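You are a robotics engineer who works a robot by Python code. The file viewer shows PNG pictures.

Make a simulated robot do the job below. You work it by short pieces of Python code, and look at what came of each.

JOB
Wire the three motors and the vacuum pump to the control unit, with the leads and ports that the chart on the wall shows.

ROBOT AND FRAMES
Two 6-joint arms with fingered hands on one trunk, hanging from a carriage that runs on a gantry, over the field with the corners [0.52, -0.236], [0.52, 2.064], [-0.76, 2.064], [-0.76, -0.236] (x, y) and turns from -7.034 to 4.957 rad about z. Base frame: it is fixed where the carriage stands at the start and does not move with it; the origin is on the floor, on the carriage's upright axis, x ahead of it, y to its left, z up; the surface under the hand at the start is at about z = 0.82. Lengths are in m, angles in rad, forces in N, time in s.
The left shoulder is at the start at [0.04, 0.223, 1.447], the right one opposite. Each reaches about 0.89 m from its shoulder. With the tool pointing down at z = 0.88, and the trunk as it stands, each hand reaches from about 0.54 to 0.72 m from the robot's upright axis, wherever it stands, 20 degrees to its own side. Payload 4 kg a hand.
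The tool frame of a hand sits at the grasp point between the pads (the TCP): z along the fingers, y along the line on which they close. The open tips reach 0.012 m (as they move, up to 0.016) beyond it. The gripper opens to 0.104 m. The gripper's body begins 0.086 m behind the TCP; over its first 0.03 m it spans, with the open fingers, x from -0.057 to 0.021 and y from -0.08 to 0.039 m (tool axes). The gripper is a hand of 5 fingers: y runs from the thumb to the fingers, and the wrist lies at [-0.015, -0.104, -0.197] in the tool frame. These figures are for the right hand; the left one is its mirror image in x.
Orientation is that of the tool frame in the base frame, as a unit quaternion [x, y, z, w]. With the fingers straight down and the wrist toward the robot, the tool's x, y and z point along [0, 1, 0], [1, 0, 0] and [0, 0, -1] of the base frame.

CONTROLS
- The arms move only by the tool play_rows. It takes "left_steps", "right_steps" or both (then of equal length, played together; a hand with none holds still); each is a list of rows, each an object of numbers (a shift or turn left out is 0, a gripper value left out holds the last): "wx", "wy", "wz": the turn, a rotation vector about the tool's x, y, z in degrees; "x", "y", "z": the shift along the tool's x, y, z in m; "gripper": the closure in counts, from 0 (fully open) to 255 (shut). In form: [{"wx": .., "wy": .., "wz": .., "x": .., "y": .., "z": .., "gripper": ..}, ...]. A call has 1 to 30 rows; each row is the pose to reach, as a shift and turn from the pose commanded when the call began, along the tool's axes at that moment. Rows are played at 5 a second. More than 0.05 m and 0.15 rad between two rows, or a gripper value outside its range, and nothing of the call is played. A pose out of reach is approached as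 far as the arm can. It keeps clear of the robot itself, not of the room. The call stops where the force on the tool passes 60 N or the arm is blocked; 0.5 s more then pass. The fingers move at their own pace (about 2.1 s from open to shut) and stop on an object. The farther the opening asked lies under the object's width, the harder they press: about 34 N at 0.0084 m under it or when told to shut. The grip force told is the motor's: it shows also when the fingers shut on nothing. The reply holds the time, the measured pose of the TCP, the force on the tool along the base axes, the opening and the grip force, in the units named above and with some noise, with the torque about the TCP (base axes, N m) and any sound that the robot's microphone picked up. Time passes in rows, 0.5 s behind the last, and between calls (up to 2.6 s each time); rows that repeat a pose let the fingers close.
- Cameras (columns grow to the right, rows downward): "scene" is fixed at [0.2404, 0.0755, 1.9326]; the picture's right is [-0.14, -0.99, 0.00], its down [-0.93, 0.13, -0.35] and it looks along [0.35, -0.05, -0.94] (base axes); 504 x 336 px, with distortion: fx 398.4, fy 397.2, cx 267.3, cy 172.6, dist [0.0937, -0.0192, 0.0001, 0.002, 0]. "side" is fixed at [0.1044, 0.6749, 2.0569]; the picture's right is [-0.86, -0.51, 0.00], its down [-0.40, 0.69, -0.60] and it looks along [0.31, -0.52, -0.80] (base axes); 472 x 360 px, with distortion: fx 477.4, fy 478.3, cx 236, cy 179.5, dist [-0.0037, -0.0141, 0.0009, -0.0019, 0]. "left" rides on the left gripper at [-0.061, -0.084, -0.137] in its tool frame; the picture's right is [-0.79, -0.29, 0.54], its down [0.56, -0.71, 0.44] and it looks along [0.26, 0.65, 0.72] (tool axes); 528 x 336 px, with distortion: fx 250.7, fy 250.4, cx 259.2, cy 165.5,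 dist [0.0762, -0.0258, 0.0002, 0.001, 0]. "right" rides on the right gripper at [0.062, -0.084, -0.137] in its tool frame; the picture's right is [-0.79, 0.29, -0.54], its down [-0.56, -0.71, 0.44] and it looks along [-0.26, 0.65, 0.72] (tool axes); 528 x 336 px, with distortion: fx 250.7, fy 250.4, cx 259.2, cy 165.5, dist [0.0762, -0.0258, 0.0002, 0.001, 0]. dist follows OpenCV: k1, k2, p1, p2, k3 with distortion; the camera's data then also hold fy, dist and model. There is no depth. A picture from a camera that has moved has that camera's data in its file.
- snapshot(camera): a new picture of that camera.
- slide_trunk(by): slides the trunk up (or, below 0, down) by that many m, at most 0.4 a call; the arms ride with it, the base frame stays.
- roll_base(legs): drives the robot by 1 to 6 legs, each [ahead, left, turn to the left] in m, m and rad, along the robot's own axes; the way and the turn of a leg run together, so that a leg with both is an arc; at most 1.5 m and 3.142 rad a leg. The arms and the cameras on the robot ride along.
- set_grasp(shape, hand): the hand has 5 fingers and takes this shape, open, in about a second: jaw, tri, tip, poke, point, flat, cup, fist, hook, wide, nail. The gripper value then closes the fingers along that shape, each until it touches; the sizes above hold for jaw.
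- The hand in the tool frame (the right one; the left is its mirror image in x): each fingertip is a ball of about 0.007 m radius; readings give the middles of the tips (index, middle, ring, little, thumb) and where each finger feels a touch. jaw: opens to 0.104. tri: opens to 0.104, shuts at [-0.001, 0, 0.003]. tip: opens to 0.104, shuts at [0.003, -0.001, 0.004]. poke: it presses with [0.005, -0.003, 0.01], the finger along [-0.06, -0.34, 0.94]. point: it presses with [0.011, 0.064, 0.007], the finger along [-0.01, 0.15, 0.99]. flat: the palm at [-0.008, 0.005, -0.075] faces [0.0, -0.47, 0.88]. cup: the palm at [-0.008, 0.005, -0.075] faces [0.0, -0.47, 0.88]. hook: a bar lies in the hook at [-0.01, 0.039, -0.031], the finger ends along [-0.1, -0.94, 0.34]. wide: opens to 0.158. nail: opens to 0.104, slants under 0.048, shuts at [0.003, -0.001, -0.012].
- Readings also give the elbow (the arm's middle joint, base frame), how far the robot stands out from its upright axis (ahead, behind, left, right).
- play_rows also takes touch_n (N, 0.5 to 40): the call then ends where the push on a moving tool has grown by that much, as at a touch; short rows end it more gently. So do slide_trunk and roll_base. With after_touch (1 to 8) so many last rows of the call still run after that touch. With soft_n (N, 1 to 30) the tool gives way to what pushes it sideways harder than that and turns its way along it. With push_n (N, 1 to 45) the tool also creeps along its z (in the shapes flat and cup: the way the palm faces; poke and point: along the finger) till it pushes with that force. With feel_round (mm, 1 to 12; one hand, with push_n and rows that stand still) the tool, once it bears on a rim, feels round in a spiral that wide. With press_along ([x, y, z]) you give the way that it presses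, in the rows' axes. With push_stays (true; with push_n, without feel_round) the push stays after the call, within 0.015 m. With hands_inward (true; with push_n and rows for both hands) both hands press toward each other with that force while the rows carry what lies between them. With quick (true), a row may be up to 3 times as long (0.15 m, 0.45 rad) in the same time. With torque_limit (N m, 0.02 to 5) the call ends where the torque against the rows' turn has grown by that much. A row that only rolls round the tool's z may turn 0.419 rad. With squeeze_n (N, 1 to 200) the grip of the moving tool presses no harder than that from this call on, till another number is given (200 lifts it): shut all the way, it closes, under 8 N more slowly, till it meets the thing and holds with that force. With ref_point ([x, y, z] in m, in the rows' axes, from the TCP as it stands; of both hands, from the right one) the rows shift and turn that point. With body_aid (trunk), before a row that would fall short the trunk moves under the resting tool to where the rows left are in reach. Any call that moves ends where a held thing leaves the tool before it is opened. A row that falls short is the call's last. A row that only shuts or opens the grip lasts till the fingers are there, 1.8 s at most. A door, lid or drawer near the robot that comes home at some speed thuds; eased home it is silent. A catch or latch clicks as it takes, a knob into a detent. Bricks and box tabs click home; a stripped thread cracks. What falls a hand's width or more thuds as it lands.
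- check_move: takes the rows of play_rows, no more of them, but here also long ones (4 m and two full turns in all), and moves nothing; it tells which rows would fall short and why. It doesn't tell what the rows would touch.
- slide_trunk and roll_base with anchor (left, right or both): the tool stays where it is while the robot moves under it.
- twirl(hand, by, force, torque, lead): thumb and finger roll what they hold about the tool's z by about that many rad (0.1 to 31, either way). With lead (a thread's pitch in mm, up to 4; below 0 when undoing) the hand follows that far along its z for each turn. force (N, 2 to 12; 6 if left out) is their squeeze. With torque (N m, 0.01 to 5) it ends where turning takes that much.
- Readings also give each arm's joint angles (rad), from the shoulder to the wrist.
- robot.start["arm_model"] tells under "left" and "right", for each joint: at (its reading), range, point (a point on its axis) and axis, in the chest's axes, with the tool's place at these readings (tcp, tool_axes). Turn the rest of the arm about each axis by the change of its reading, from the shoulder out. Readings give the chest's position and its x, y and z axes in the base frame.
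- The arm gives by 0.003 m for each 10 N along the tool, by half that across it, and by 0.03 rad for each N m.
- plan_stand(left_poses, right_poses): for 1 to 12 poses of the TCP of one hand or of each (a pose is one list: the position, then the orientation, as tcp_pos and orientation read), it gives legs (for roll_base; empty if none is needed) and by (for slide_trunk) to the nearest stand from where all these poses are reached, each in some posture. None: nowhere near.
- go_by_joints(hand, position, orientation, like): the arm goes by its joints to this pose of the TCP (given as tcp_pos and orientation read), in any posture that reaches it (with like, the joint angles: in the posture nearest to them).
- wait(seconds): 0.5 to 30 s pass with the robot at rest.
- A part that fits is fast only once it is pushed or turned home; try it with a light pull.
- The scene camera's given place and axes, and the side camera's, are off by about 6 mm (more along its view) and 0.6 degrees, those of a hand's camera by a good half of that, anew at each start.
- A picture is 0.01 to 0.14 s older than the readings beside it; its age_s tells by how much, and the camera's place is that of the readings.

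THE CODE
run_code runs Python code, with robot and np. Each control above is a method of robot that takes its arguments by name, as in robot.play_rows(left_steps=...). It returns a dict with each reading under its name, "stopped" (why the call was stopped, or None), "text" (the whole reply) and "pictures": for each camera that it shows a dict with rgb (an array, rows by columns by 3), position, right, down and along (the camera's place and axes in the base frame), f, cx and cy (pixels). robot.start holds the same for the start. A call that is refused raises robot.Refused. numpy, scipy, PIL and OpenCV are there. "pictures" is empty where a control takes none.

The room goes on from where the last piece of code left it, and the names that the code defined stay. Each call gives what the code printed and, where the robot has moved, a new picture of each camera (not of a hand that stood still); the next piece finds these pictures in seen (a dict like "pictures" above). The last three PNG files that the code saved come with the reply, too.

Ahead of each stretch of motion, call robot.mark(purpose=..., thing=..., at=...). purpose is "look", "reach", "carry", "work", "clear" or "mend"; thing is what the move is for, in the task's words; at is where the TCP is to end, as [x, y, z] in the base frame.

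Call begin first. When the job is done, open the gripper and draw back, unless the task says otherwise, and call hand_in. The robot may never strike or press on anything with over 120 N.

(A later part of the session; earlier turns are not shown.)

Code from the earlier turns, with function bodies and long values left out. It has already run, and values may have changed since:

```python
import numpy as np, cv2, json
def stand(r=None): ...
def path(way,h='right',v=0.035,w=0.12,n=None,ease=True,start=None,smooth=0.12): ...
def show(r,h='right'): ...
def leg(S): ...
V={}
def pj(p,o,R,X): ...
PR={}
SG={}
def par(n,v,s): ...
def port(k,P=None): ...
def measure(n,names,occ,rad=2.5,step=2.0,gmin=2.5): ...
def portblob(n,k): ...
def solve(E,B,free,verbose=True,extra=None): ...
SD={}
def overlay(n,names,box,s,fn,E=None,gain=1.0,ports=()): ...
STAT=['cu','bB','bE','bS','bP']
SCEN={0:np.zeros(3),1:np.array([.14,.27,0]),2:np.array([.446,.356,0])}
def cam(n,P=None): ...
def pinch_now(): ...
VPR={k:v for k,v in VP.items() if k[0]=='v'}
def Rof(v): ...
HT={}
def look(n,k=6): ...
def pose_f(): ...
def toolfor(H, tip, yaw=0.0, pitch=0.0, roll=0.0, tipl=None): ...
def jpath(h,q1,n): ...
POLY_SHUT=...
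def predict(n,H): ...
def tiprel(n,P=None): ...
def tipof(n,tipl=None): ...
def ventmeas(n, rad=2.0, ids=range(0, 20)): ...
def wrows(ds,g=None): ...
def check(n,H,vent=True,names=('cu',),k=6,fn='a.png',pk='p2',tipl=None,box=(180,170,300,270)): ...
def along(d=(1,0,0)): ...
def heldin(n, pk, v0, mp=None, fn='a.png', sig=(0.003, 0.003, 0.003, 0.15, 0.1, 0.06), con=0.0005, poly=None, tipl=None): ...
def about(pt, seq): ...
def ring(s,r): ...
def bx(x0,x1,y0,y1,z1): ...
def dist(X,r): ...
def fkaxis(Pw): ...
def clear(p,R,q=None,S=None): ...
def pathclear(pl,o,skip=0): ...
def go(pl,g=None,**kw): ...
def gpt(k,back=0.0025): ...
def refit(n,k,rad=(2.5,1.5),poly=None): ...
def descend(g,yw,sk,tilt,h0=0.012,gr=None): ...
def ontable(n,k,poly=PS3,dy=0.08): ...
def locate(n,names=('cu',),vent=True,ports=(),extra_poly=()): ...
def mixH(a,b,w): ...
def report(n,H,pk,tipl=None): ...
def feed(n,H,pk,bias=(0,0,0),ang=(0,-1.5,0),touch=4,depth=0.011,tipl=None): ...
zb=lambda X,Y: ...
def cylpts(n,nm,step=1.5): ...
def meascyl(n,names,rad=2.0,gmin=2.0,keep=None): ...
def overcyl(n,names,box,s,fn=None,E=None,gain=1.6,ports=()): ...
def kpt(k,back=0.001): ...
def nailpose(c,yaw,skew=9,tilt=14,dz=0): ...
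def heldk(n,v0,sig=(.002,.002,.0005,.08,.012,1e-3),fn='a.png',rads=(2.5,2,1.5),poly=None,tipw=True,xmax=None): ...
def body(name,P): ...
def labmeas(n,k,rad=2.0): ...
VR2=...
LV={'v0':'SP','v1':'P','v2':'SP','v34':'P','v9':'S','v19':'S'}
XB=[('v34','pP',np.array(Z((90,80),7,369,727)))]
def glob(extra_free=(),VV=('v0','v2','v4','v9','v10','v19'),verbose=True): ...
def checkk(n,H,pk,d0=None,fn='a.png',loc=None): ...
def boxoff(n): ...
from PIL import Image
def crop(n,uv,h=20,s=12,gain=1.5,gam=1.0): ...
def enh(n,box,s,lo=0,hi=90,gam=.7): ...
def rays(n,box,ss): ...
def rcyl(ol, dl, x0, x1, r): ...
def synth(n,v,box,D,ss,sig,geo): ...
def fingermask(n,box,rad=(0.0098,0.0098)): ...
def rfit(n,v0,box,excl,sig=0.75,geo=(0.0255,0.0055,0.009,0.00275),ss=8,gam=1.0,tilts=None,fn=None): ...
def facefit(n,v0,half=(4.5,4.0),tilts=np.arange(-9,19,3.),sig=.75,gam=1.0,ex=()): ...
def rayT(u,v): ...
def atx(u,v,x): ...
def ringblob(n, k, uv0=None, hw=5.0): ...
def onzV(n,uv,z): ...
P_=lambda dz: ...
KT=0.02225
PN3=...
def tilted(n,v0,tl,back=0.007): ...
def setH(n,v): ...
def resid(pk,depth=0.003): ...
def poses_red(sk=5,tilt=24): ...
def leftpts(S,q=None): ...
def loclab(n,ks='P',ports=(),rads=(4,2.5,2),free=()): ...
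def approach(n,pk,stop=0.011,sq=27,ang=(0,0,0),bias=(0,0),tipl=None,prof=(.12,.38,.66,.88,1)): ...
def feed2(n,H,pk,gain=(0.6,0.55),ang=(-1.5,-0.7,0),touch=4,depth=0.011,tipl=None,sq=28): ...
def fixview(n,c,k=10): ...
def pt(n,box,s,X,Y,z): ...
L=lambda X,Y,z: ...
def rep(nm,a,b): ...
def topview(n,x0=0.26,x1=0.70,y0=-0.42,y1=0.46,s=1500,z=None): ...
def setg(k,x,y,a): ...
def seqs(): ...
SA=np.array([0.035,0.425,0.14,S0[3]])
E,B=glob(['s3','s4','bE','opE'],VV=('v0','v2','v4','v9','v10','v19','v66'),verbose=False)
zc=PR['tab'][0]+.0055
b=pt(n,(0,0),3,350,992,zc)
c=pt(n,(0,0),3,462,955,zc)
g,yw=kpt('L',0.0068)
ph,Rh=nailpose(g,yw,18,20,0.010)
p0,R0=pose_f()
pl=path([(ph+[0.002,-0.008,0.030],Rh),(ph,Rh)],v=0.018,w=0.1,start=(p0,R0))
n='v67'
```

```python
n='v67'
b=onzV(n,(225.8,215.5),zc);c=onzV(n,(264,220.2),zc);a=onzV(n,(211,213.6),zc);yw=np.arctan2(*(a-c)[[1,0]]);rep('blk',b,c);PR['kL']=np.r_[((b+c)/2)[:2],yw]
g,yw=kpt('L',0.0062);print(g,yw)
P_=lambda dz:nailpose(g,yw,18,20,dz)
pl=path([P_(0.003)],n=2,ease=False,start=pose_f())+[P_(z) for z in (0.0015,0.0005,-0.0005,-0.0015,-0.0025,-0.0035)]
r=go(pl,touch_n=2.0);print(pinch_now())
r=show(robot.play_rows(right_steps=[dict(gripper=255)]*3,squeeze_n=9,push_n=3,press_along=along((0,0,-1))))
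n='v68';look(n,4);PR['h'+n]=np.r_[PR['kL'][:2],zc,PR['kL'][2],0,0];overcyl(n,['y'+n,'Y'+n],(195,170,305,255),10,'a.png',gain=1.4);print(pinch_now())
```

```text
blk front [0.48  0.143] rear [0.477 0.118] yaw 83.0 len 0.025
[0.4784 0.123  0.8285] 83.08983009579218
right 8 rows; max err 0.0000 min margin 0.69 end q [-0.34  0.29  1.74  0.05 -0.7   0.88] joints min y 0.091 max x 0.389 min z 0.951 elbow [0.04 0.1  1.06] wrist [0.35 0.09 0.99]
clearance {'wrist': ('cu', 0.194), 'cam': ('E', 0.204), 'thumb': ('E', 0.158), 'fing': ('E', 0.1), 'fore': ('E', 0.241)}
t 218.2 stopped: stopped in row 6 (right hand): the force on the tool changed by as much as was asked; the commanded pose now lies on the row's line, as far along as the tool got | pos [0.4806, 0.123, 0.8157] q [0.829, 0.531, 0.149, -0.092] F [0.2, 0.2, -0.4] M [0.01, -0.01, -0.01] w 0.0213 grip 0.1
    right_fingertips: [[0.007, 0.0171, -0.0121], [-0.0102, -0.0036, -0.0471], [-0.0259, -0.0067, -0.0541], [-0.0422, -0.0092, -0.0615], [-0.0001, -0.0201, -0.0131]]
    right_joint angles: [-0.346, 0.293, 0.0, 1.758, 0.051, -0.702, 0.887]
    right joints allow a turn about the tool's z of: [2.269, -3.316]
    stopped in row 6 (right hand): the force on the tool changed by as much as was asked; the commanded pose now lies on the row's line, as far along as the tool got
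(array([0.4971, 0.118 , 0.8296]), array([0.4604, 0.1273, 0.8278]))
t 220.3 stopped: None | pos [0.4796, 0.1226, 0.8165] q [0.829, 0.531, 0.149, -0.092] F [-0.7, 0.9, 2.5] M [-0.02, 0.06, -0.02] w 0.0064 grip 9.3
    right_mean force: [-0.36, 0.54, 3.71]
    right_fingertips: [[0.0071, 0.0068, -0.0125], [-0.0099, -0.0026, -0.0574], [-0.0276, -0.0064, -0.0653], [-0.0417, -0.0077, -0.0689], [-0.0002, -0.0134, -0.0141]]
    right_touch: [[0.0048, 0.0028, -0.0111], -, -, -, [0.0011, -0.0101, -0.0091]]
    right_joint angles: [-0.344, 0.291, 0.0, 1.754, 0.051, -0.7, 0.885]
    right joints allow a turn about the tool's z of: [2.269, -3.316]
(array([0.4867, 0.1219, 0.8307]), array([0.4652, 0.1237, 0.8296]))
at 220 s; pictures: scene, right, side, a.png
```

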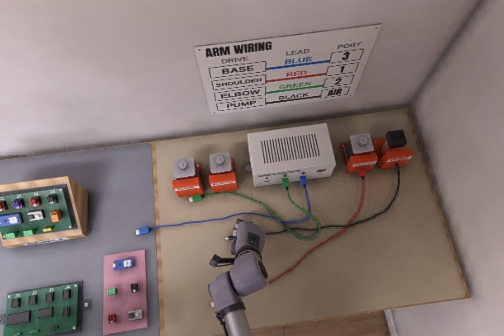

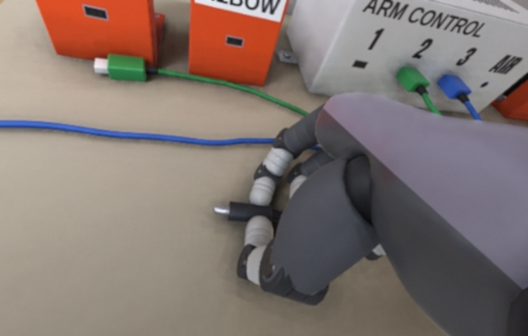

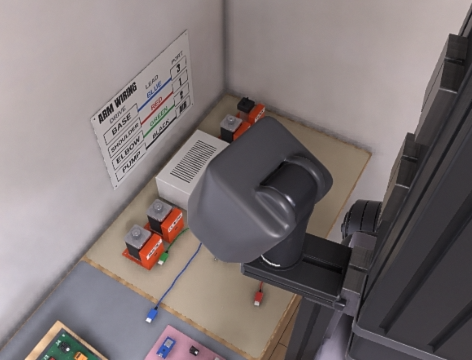

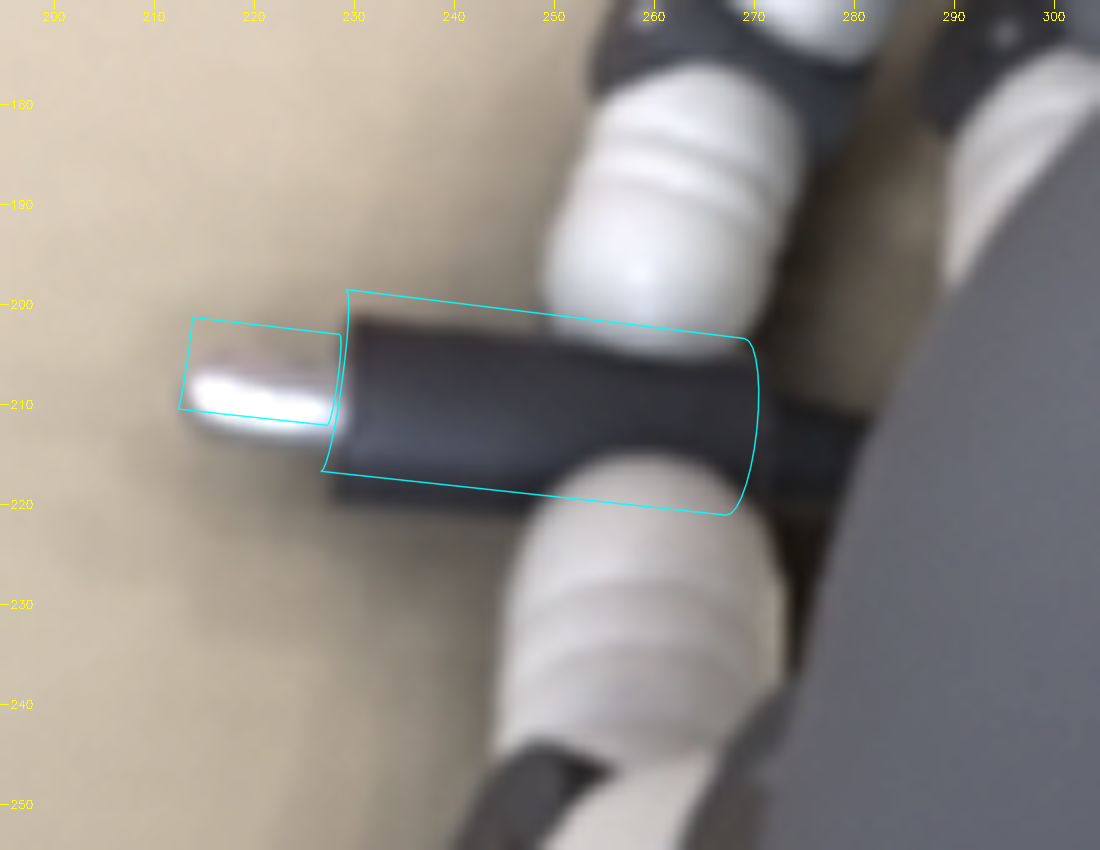

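```python
n='v68'
a=onzV(n,(213,208.5),zc);b=onzV(n,(228.7,209.8),zc);c=onzV(n,(269.5,213.8),zc);yw=np.arctan2(*(a-c)[[1,0]]);rep('blk',b,c)
par('h'+n,np.r_[(b+c)/2,yw,0,0],[.001]*3+[.02]*3);setH(n,PR['h'+n]);print(HT[n],(tiprel(n)*1e3).round(1))
H=HT[n];p0,R0=pose_f()
def bygrip(H,gp,yaw,pitch=0,roll=0,back=0.007):
    return toolfor(H,np.array(gp),yaw,pitch,roll,-back)
p1,R1=toolfor(H,port('pA')-[0.042,0,-0.001],0,0,14,KT)
robot.mark(purpose='carry',thing="black lead's plug to the AIR port",at=[float(x) for x in p1])
lift=[(p0+[0,0,z],R0) for z in (0.004,0.011,0.020)]
way=[bygrip(H,(0.505,0.085,0.878),55,0,3),bygrip(H,(0.537,-0.02,0.889),15,0,9),bygrip(H,(0.542,-0.115,0.884),2,0,14),(p1+[-0.002,0,0.006],R1),(p1,R1)]
pl=lift+path(way,v=0.024,w=0.125,start=lift[-1],smooth=0.08)
r=go(pl,squeeze_n=18)
n='v69';look(n,6);report(n,H,'pA',KT);overcyl(n,['y'+n,'Y'+n],(110,150,305,275),7,'a.png',gain=1.4,ports=['pA'])
```

```text
blk front [0.479 0.142] rear [0.476 0.117] yaw 84.0 len 0.026
(array([ 0.0078, -0.0047, -0.009 ]), array([[ 0.8879, -0.305 ,  0.3445],
       [-0.3267, -0.9451,  0.0053],
       [ 0.3239, -0.1172, -0.9388]])) [[ -5.5 -10.3   3.1]
 [ -5.9  11.2   2. ]]
right 21 rows; max err 0.0000 min margin 0.55 end q [ 0.15  0.6   1.16  0.11 -1.31  2.07] joints min y -0.091 max x 0.511 min z 0.959 elbow [0.21 0.03 1.11] wrist [ 0.51 -0.07  1.05]
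clearance {'wrist': ('cu', 0.093), 'cam': ('cu', 0.082), 'thumb': ('cu', 0.053), 'fing': ('cu', 0.068), 'fore': ('cu', 0.102)}
t 225.0 stopped: None | pos [0.5495, -0.1462, 0.8472] q [0.968, -0.182, 0.15, -0.088] F [-0.2, 0.8, 0.3] M [-0.01, -0.03, 0.02] w 0.0051 grip 8.7
    right_fingertips: [[0.0071, 0.0068, -0.0125], [-0.0101, -0.0036, -0.0588], [-0.027, -0.0043, -0.0665], [-0.043, -0.0069, -0.0705], [0.0005, -0.0127, -0.0126]]
    right_touch: [[0.0053, 0.0035, -0.0109], -, -, -, [0.0023, -0.0078, -0.0096]]
    right_joint angles: [0.148, 0.599, 0.0, 1.164, 0.113, -1.312, 2.072]
    right joints allow a turn about the tool's z of: [0.873, -1.396]
v69 tip-port mm [-43.69  -1.24  -0.13] ypr [ 0.1  0.1 14.1]
at 225 s; pictures: scene, right, side, a.png
```

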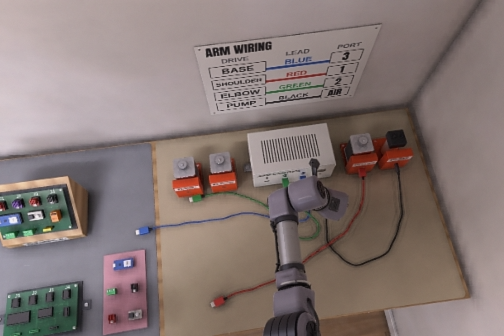

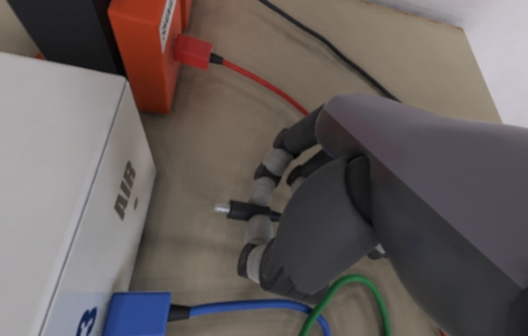

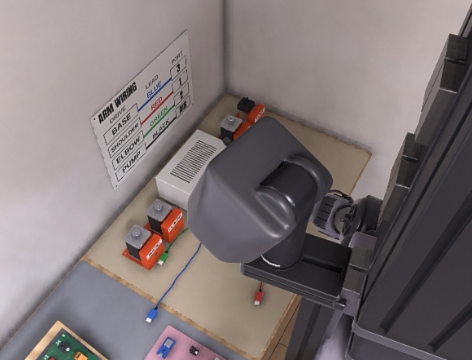

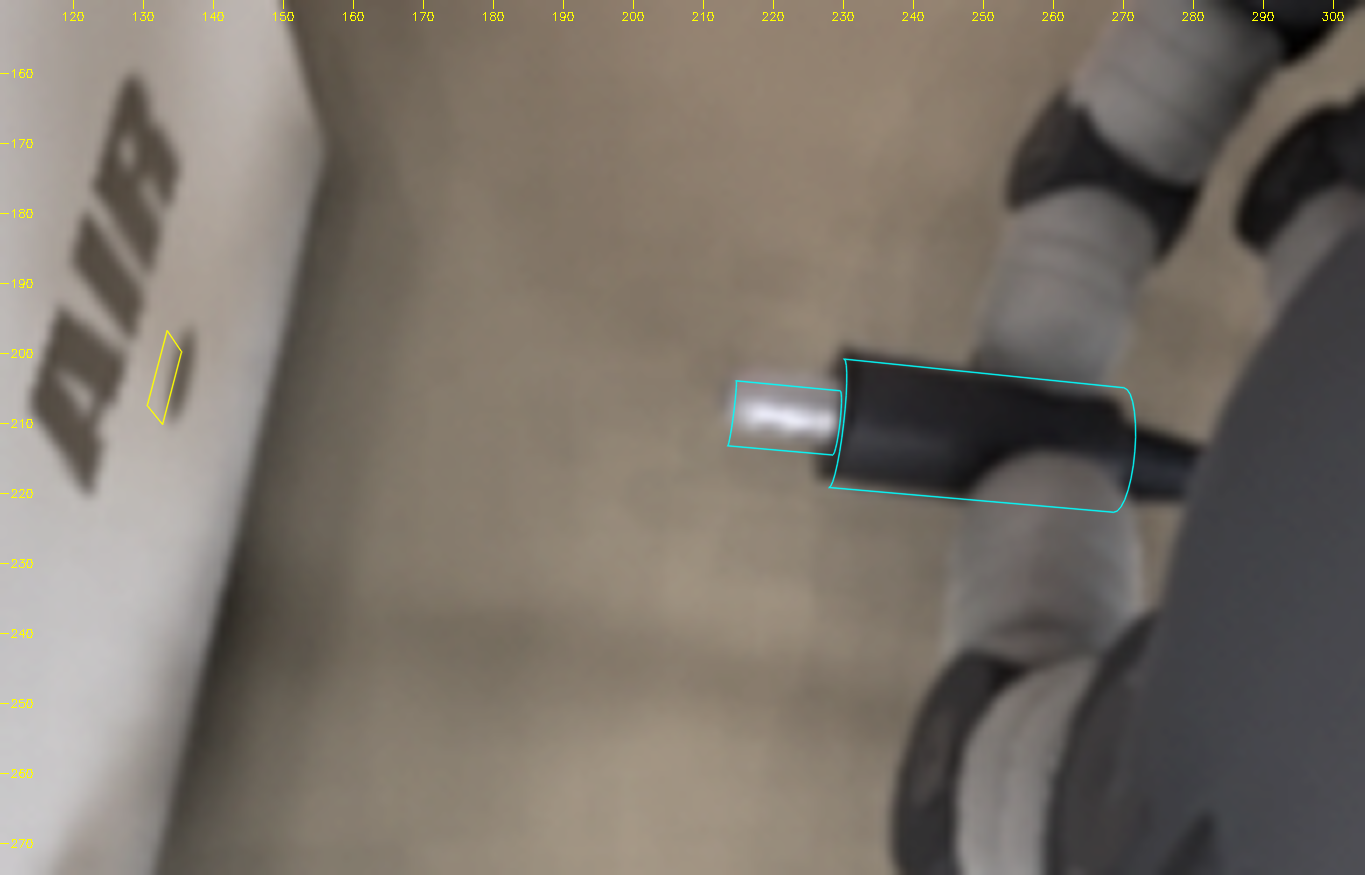

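```python
n='v69'
BP=[(100,285),(200,285),(200,336),(100,336)]
V[n]['poly']=[POLY_SHUT[0],[(205,190),(268,190),(268,240),(205,240)],[(103,288),(200,288),(200,336),(95,336)]]
for rad in (3.5,2.5,1.5):
    E=measure(n,['cu'],STAT,rad)+labmeas(n,'S',rad);B=[(n,'pA',portblob(n,'pA')[0])];solve(E,B,['d_'+n],verbose=True)
print((PR['d_'+n]*1e3).round(1),(SD['d_'+n]*1e3).round(2),portblob(n,'pA'))
overlay(n,['cu','LS'],(0,0,300,336),3,'b.png',E,1.3,['pA','p3','pS'])
heldk(n,predict(n,HT['v68']),sig=(.001,.001,.0004,.05,.005,1e-3),poly=PN3,rads=(2.5,2,1.5),fn='a.png');report(n,HT[n],'pA',KT)
v,im=facefit(n,PR['h'+n],sig=.65,tilts=np.arange(-9,13,3.));Image.fromarray(im).save('c.png')
```

```text
n 49 rms 0.495
n 49 rms 0.485
n 49 rms 0.485
[ 0.5  0.4  0.   0.1 -0.8  0.3] [0.21 0.25 0.27 1.3  1.19 1.07] (array([135.4575, 202.8793]), array([134.3952, 202.943 ]))
v69 centre [ 0.5563 -0.1437  0.8587] yaw,pitch [-5.2  0.1] sd [0.21 0.14 0.39] [0.6 0.3] in tool [ 0.0083 -0.0051 -0.0088] [ 0.9191 -0.2408  0.3117] tips [[-5.1, -10.9, 3.3], [-6.5, 9.5, 1.0]]
v69 tip-port mm [-42.58  -2.75  -0.11] ypr [-5.2  0.1 14.1]
v69 rms [2.54 2.36 1.92 1.63 1.32 1.16 1.36 1.8 ] tilt 5.8 yaw,pitch [-1.8 -5. ]
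at 225 s; pictures: b.png, a.png, c.png
```

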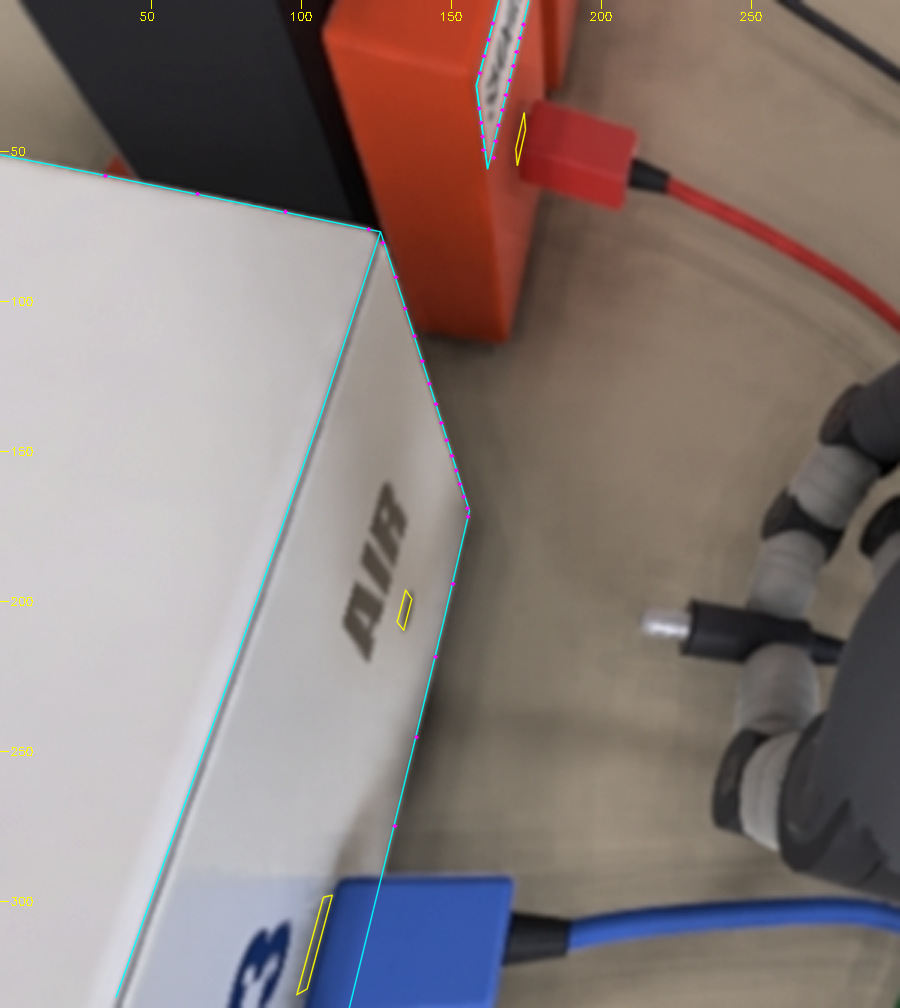

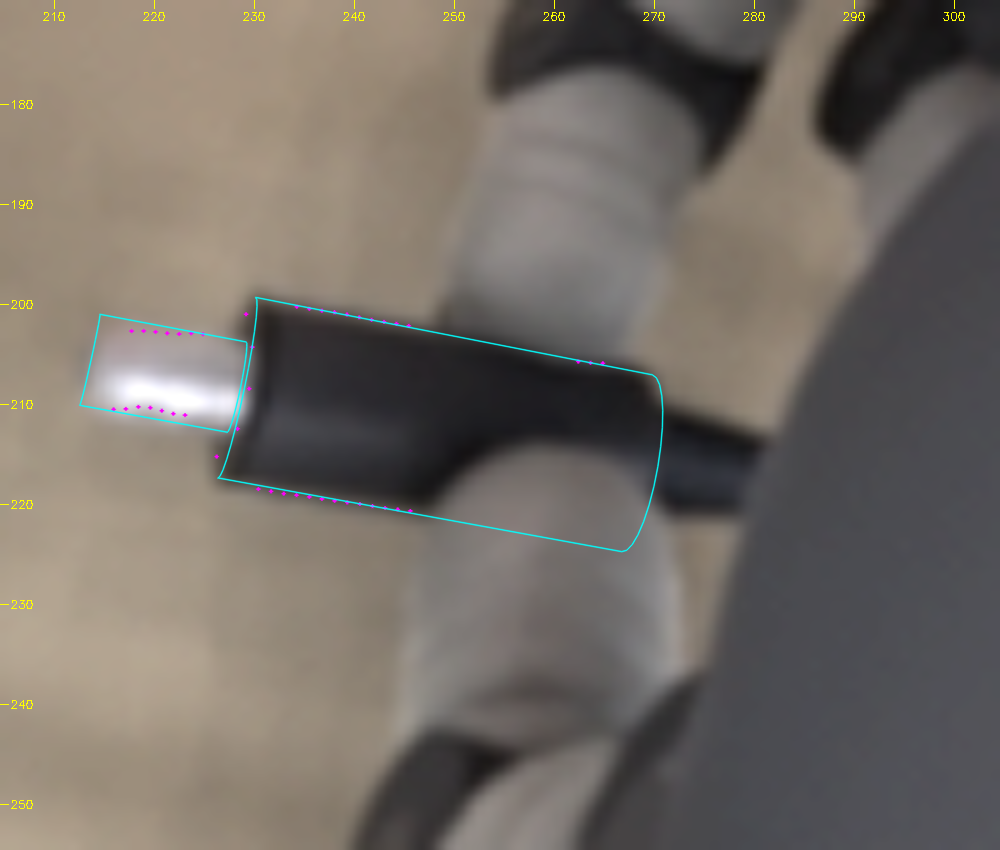

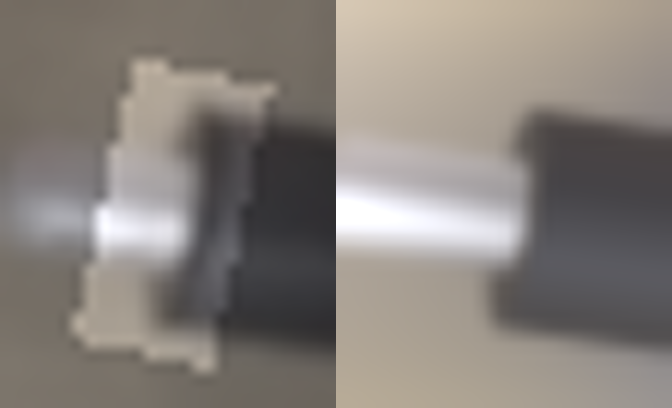

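```python
for k in ('op1','opA'): PR[k][1]=0.0377
def tilted(n,v0,tl,back=0.007):
    o,R=cam(n);a0=Rof(v0)[:,0];gp=v0[:3]-a0*back;ray=(o-gp)/np.linalg.norm(o-gp);e2=np.cross(ray,a0);e2/=np.linalg.norm(e2);e3=np.cross(a0,e2)
    a=a0+e3*np.tan(np.radians(tl));a/=np.linalg.norm(a);return np.r_[gp+a*back,np.arctan2(a[1],a[0]),-np.arcsin(a[2]),v0[5]]
setH(n,tilted(n,PR['h'+n],4.8));report(n,HT[n],'pA',KT)
robot.mark(purpose='carry',thing="black lead's plug to the AIR port",at=[float(x) for x in pose_f()[0]+[0.033,0.002,0]])
r=approach(n,'pA',stop=0.009,sq=28,ang=(0,0,14),bias=(-0.0004,0.0005),tipl=KT)
n='v70';look(n,6)
V[n]['poly']=[POLY_SHUT[0],[(205,190),(268,190),(268,240),(205,240)],[(160,288),(260,288),(260,336),(150,336)]]
for rad in (3,2,1.5):
    E=measure(n,['cu'],STAT,rad)+labmeas(n,'S',rad);solve(E,[],['d_'+n],verbose=False)
print((PR['d_'+n]*1e3).round(1));overlay(n,['cu','LS'],(0,0,300,336),3,'b.png',E,1.3,['pA','p3','pS'])
report(n,HT['v69'],'pA',KT);overcyl(n,['y'+n,'Y'+n],(185,170,295,255),10,'a.png',gain=1.6,ports=['pA'])
```

```text
v69 tip-port mm [-42.62  -2.1    1.81] ypr [-3.9 -4.6 14.1]
t 226.4 stopped: None | pos [0.584, -0.144, 0.8485] q [0.979, -0.151, 0.11, -0.081] F [0.0, -0.5, 0.2] M [0.0, -0.02, 0.01] w 0.0045 grip 12.8
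    right_fingertips: [[0.0058, 0.007, -0.0124], [-0.0101, -0.0027, -0.058], [-0.027, -0.0043, -0.0665], [-0.043, -0.0069, -0.0705], [-0.0009, -0.0121, -0.013]]
    right_touch: [[0.0042, 0.0022, -0.0107], -, -, -, [0.0023, -0.0076, -0.0097]]
    right_joint angles: [0.353, 0.545, 0.0, 0.925, 0.024, -1.285, 1.901]
    right joints allow a turn about the tool's z of: [0.524, -1.396]
[ 1.2  0.2 -0.2  0.4 -1.6  1.8]
v70 tip-port mm [-6.55  0.67  0.84] ypr [ 0.2 -0.3 13.4]
at 226 s; pictures: scene, right, side, b.png, a.png
```

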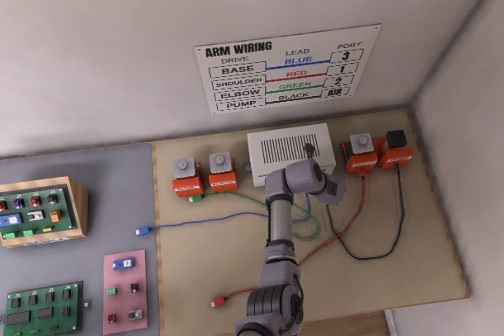

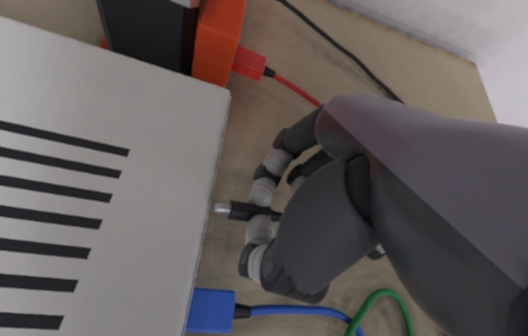

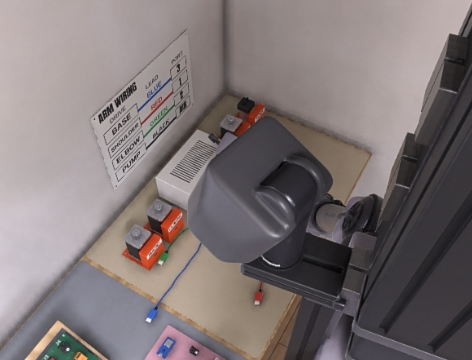

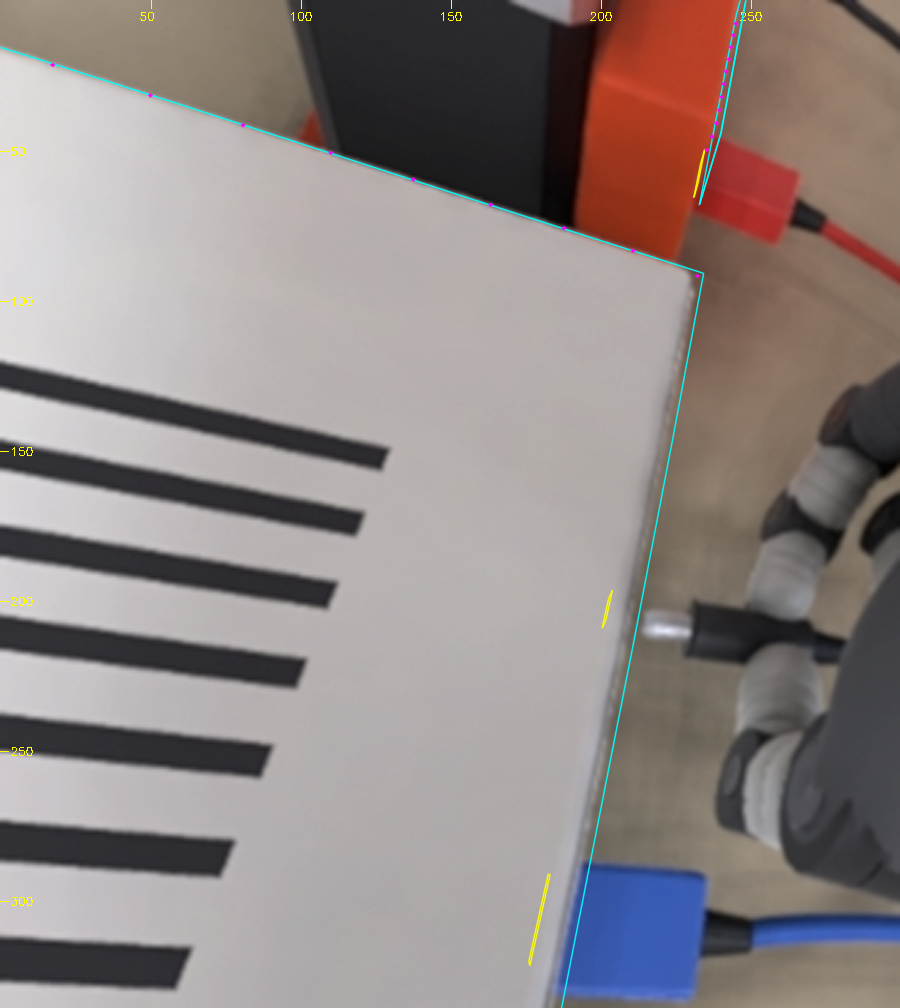

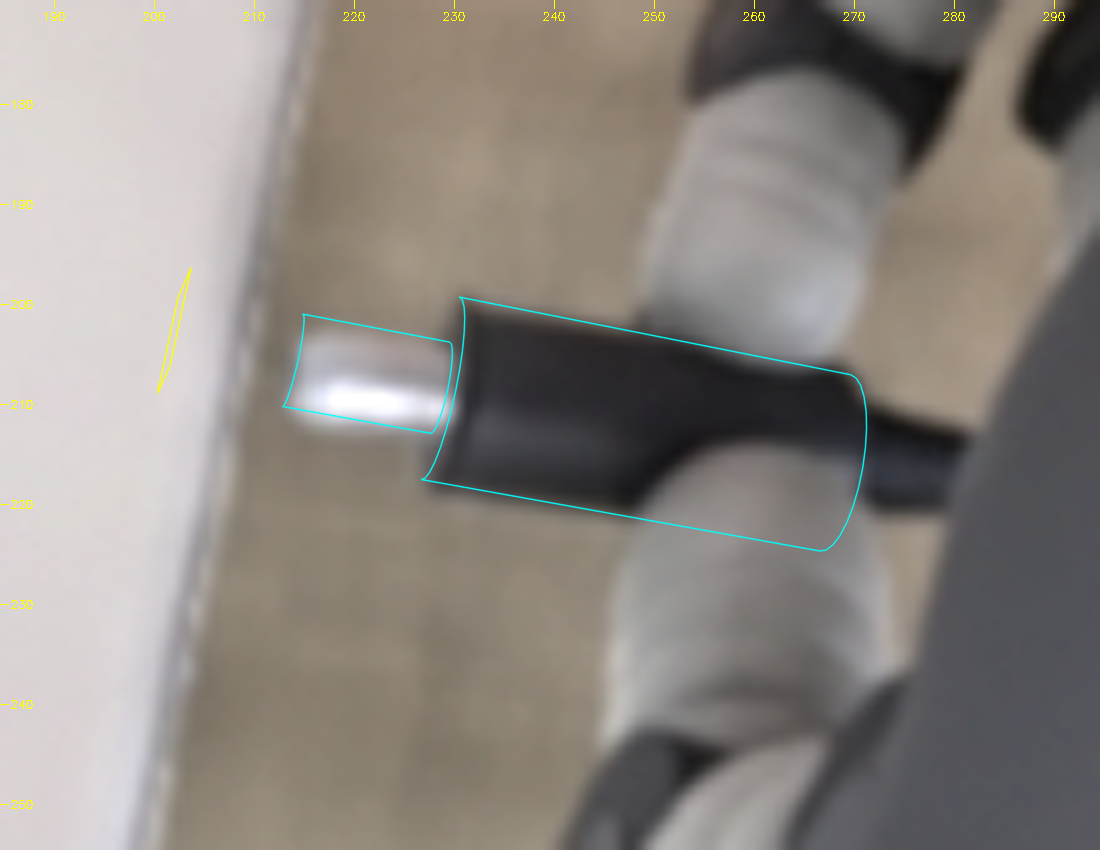

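```python
PR['d_'+n]=SG['d_'+n][0].copy();locate(n,names=('cu',),vent=True,extra_poly=[[(180,283),(260,283),(260,336),(175,336)]])
heldk(n,tilted(n,predict(n,HT['v69']),0),sig=(.001,.001,.0004,.05,.004,1e-3),poly=PN3,rads=(2,1.5),fn='a.png');report(n,HT[n],'pA',KT)
v,im=facefit(n,PR['h'+n],sig=.65,tilts=np.arange(-9,13,3.));Image.fromarray(im).save('c.png')
overlay(n,['cu'],(0,0,300,336),3,'b.png',ventmeas(n),1.3,['pA','p3','pS'])
```

```text
v70 d mm [ 0.4 -0.6 -1.1] sd [0.16 0.16 0.21] port resid []
v70 centre [ 0.5911 -0.1429  0.8591] yaw,pitch [ 0.8 -0.2] sd [0.19 0.15 0.39] [0.5 0.2] in tool [ 0.0084 -0.0055 -0.0092] [ 0.9259 -0.2919  0.2398] tips [[-6.9, -10.9, 2.8], [-7.6, 9.2, 1.0]]
v70 tip-port mm [-7.61  0.35 -0.08] ypr [ 0.8 -0.2 13.4]
v70 rms [1.64 1.4  1.24 1.2  1.39 1.68 1.93 2.17] tilt -1.1 yaw,pitch [3.4 1.7]
at 226 s; pictures: a.png, c.png, b.png
```

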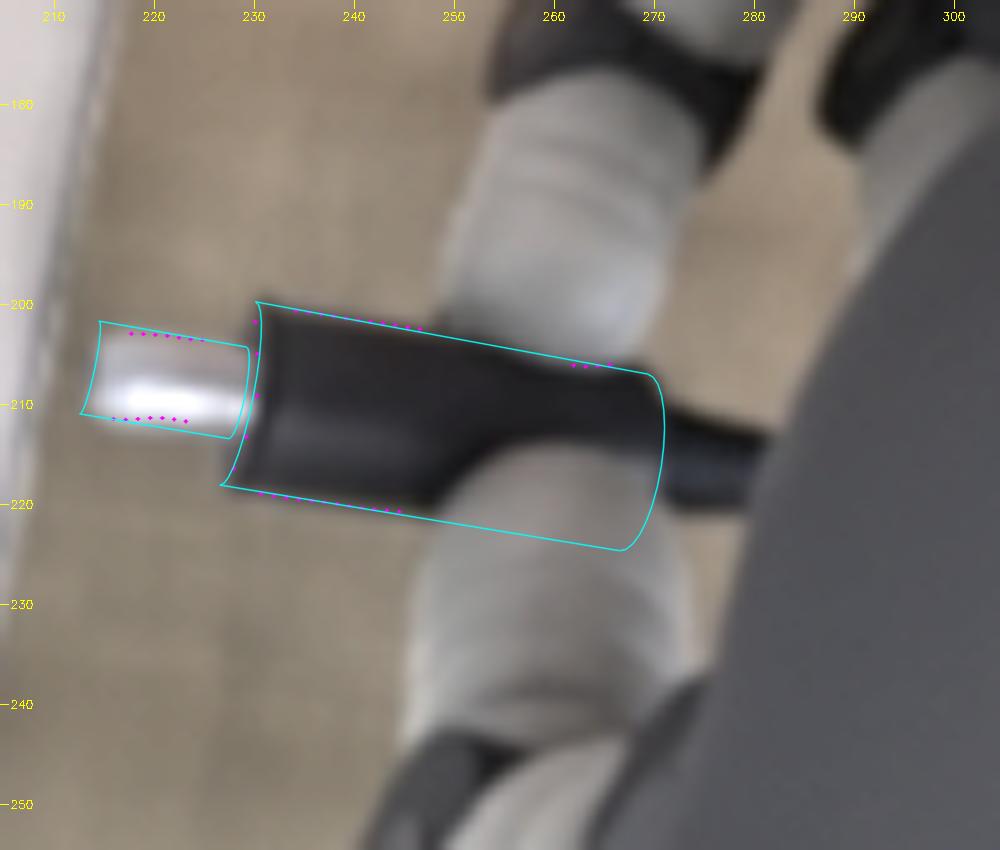

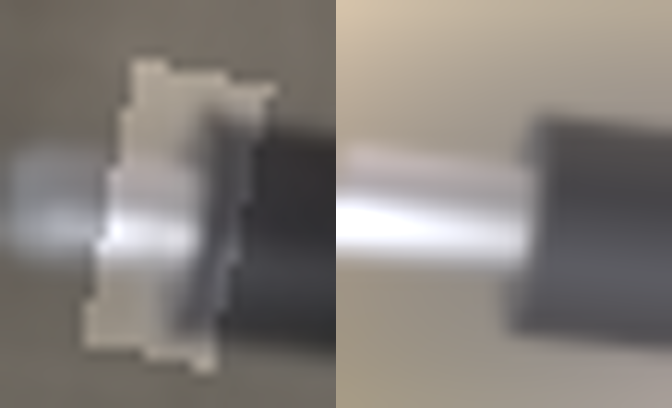

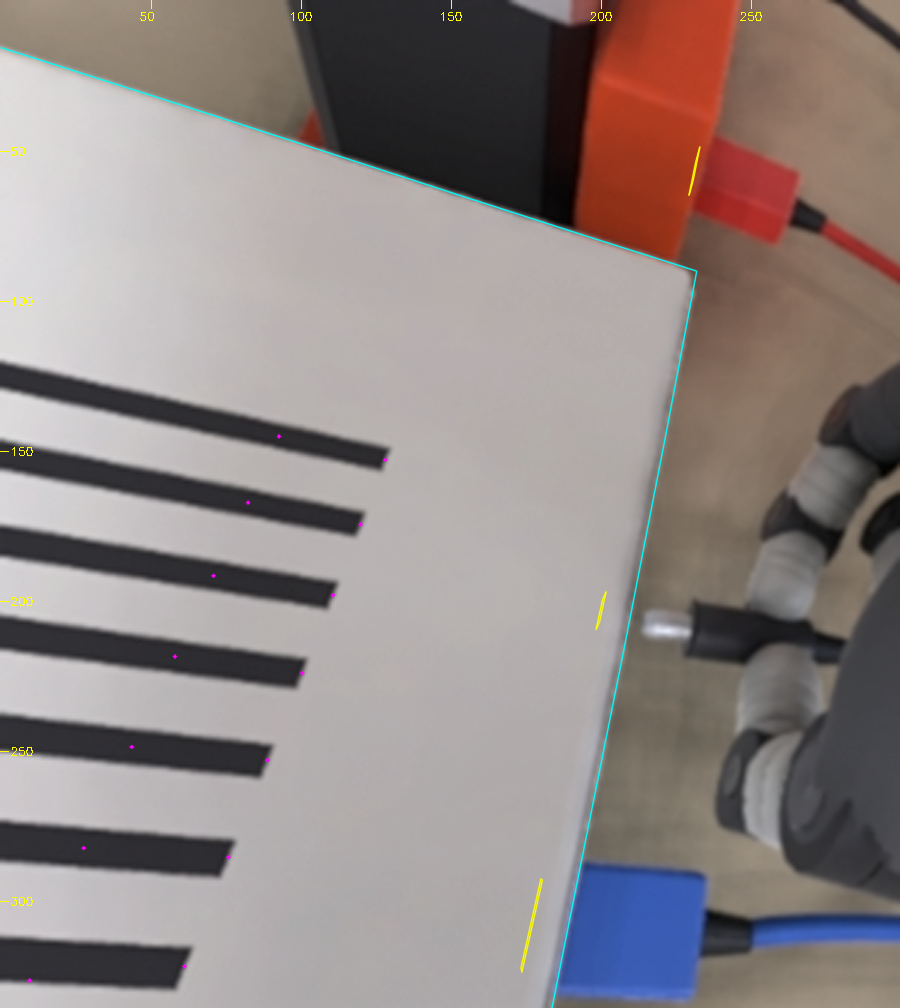

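```python
robot.mark(purpose='work',thing="black lead's plug into the AIR port",at=[float(x) for x in pose_f()[0]+[0.019,0,0]])
r=feed2('v70',HT['v70'],'pA',gain=(1.0,0.5),ang=(-0.5,-0.2,13.4),tipl=KT,sq=30,depth=0.009);resid('pA',0.002)
n='v71';look(n,6);locate(n,names=('cu',),vent=True,extra_poly=[[(195,283),(280,283),(280,336),(190,336)]])
report(n,HT['v70'],'pA',KT);overcyl(n,['y'+n,'Y'+n],(185,170,295,255),10,'a.png',gain=1.6,ports=['pA'])
```

```text
v70 tip-port mm [-7.61  0.35 -0.08] ypr [ 0.8 -0.2 13.4]
t 228.9 stopped: stopped in row 10 (right hand): the force on the tool changed by as much as was asked; the commanded pose now lies on the row's line, as far along as the tool got | pos [0.595, -0.1432, 0.8468] q [0.977, -0.163, 0.11, -0.081] F [0.8, -1.2, -0.3] M [0.01, -0.04, -0.04] w 0.0022 grip 30.1
    right_fingertips: [[0.0058, 0.007, -0.0124], [-0.0101, -0.0027, -0.058], [-0.027, -0.0043, -0.0665], [-0.043, -0.0069, -0.0705], [-0.001, -0.0109, -0.0135]]
    right_touch: [[0.0039, 0.0034, -0.0095], -, -, -, [0.0011, -0.0066, -0.0092]]
    right_joint angles: [0.424, 0.524, 0.0, 0.827, -0.009, -1.262, 1.904]
    right joints allow a turn about the tool's z of: [0.349, -1.571]
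    stopped in row 10 (right hand): the force on the tool changed by as much as was asked; the commanded pose now lies on the row's line, as far along as the tool got
socket moment [-0.004 -0.058 -0.006]
v71 d mm [ 0.5 -0.8 -0. ] sd [0.16 0.15 0.2 ] port resid []
v71 tip-port mm [ 4.41  0.3  -0.13] ypr [-0.5 -0.1 13.4]
at 229 s; pictures: scene, right, side, a.png
```

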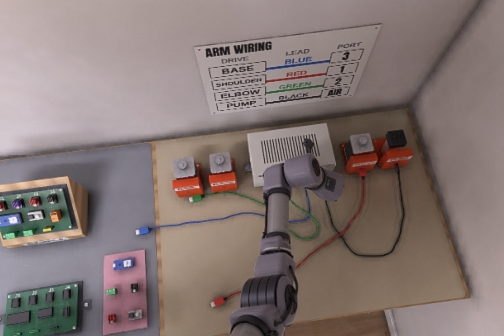

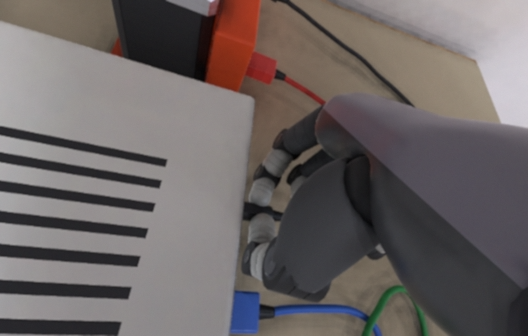

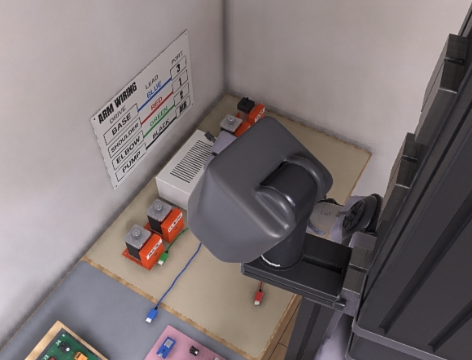

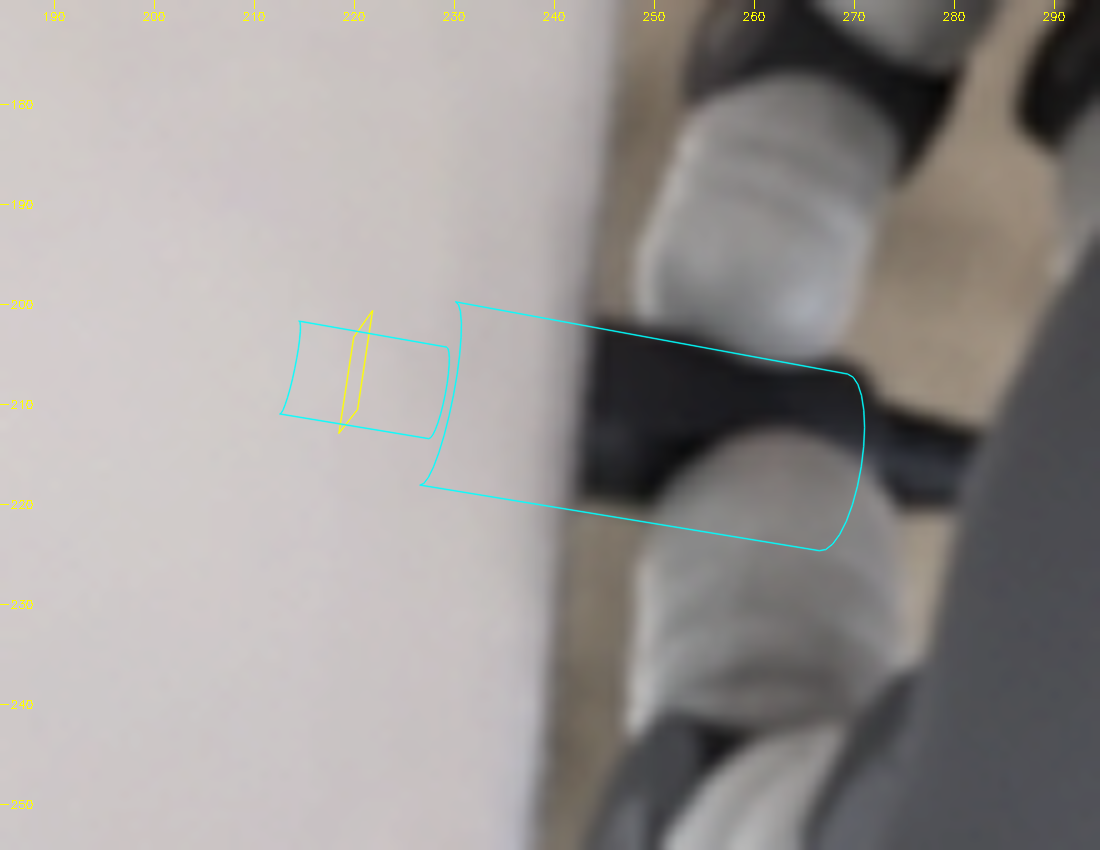

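```python
M=port('pA')+[0.003,0,0]
seq=[(0,dy*1e-3,dy*.24e-3,0,0,0) for dy in (0,.3,.6,.9,1.2,1.5,1.8,1.8)]
r=show(robot.play_rows(right_steps=about(M,seq),push_n=20,press_along=along(),squeeze_n=36));resid('pA',0.004)
n='v72';look(n,6);locate(n,names=('cu',),vent=True,extra_poly=[[(205,283),(290,283),(290,336),(200,336)]])
report(n,HT['v70'],'pA',KT);overcyl(n,['y'+n,'Y'+n],(185,170,295,255),10,'a.png',gain=1.6,ports=['pA']);print(pj(V[n],*cam(n),port('pA')[None]))
```

```text
t 231.0 stopped: None | pos [0.6002, -0.1456, 0.8462] q [0.977, -0.165, 0.106, -0.079] F [-17.8, -3.6, -1.3] M [0.04, -0.17, -0.07] w 0.0011 grip 34.8
    right_fingertips: [[0.0072, 0.0067, -0.0119], [-0.0107, -0.0031, -0.0588], [-0.027, -0.0043, -0.0665], [-0.043, -0.0069, -0.0705], [-0.0034, -0.0093, -0.0144]]
    right_touch: [[0.0047, 0.004, -0.0095], -, -, -, [-0.0005, -0.0054, -0.0099]]
    right_joint angles: [0.49, 0.51, 0.0, 0.731, -0.04, -1.23, 1.895]
    right joints allow a turn about the tool's z of: [0.175, -1.571]
socket moment [-0.001  0.01  -0.011]
v72 d mm [-0.4 -0.9 -1.8] sd [0.16 0.14 0.21] port resid []
v72 tip-port mm [ 9.46 -1.25 -2.75] ypr [-0.8  0.4 13.4]
[[228.948  209.4904]]
at 231 s; pictures: scene, right, left, side, a.png
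```

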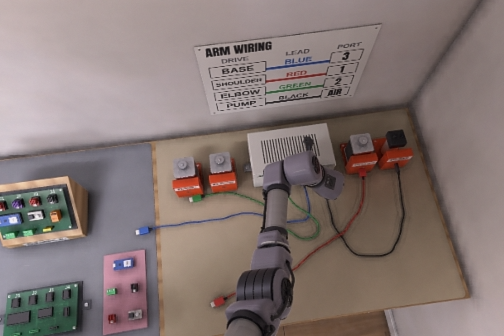

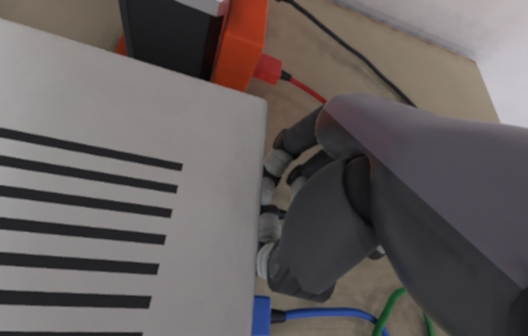

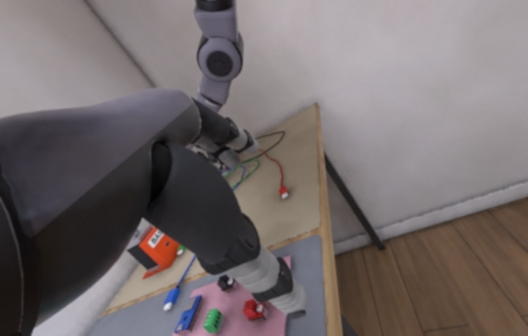

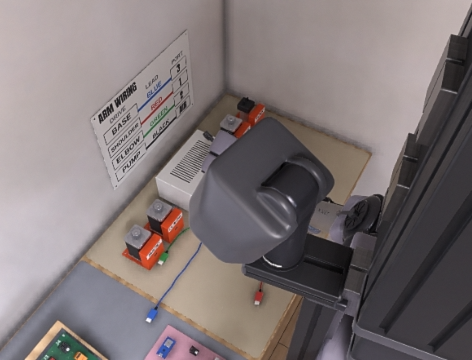

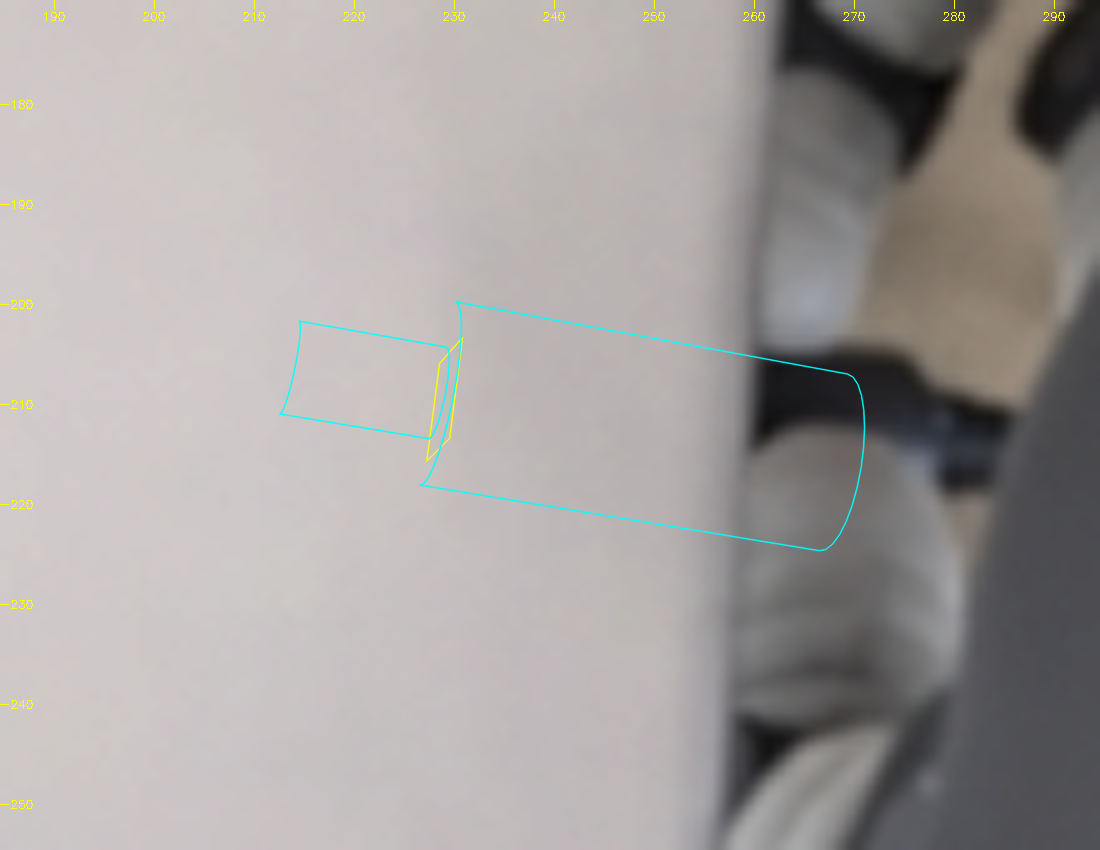

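```python
seq=[(0,dy*1e-3,dy*.5e-3,0,0,0) for dy in (.6,1.2,1.8,2.4,3.0,3.4,3.4)]
r=show(robot.play_rows(right_steps=about(M,seq),push_n=23,press_along=along()));resid('pA',0.005)
n='v73';look(n,6);locate(n,names=('cu',),vent=True,extra_poly=[[(205,283),(300,283),(300,336),(200,336)]])
report(n,HT['v70'],'pA',KT);overcyl(n,['y'+n,'Y'+n],(195,170,305,255),10,'a.png',gain=1.6,ports=['pA']);print(pj(V[n],*cam(n),port('pA')[None]))
```

```text
t 232.6 stopped: None | pos [0.6053, -0.1457, 0.8467] q [0.977, -0.168, 0.104, -0.077] F [-20.5, -9.3, -3.5] M [0.1, -0.19, -0.16] w 0.0 grip 34.1
    right_fingertips: [[0.0072, 0.0067, -0.0119], [-0.0107, -0.0031, -0.0588], [-0.027, -0.0043, -0.0665], [-0.043, -0.0069, -0.0705], [-0.0079, -0.0057, -0.0163]]
    right_touch: [[0.0035, 0.0039, -0.0096], -, -, -, [-0.0049, -0.0017, -0.0108]]
    right_joint angles: [0.531, 0.501, 0.0, 0.675, -0.059, -1.215, 1.892]
    right joints allow a turn about the tool's z of: [0.175, -1.571]
socket moment [-0.014 -0.001  0.004]
v73 d mm [-0.5 -1.6 -0.3] sd [0.17 0.13 0.17] port resid []
v73 tip-port mm [15.01 -2.   -1.76] ypr [-1.1  0.6 13.3]
[[237.4517 212.4269]]
at 233 s; pictures: scene, right, side, a.png
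```

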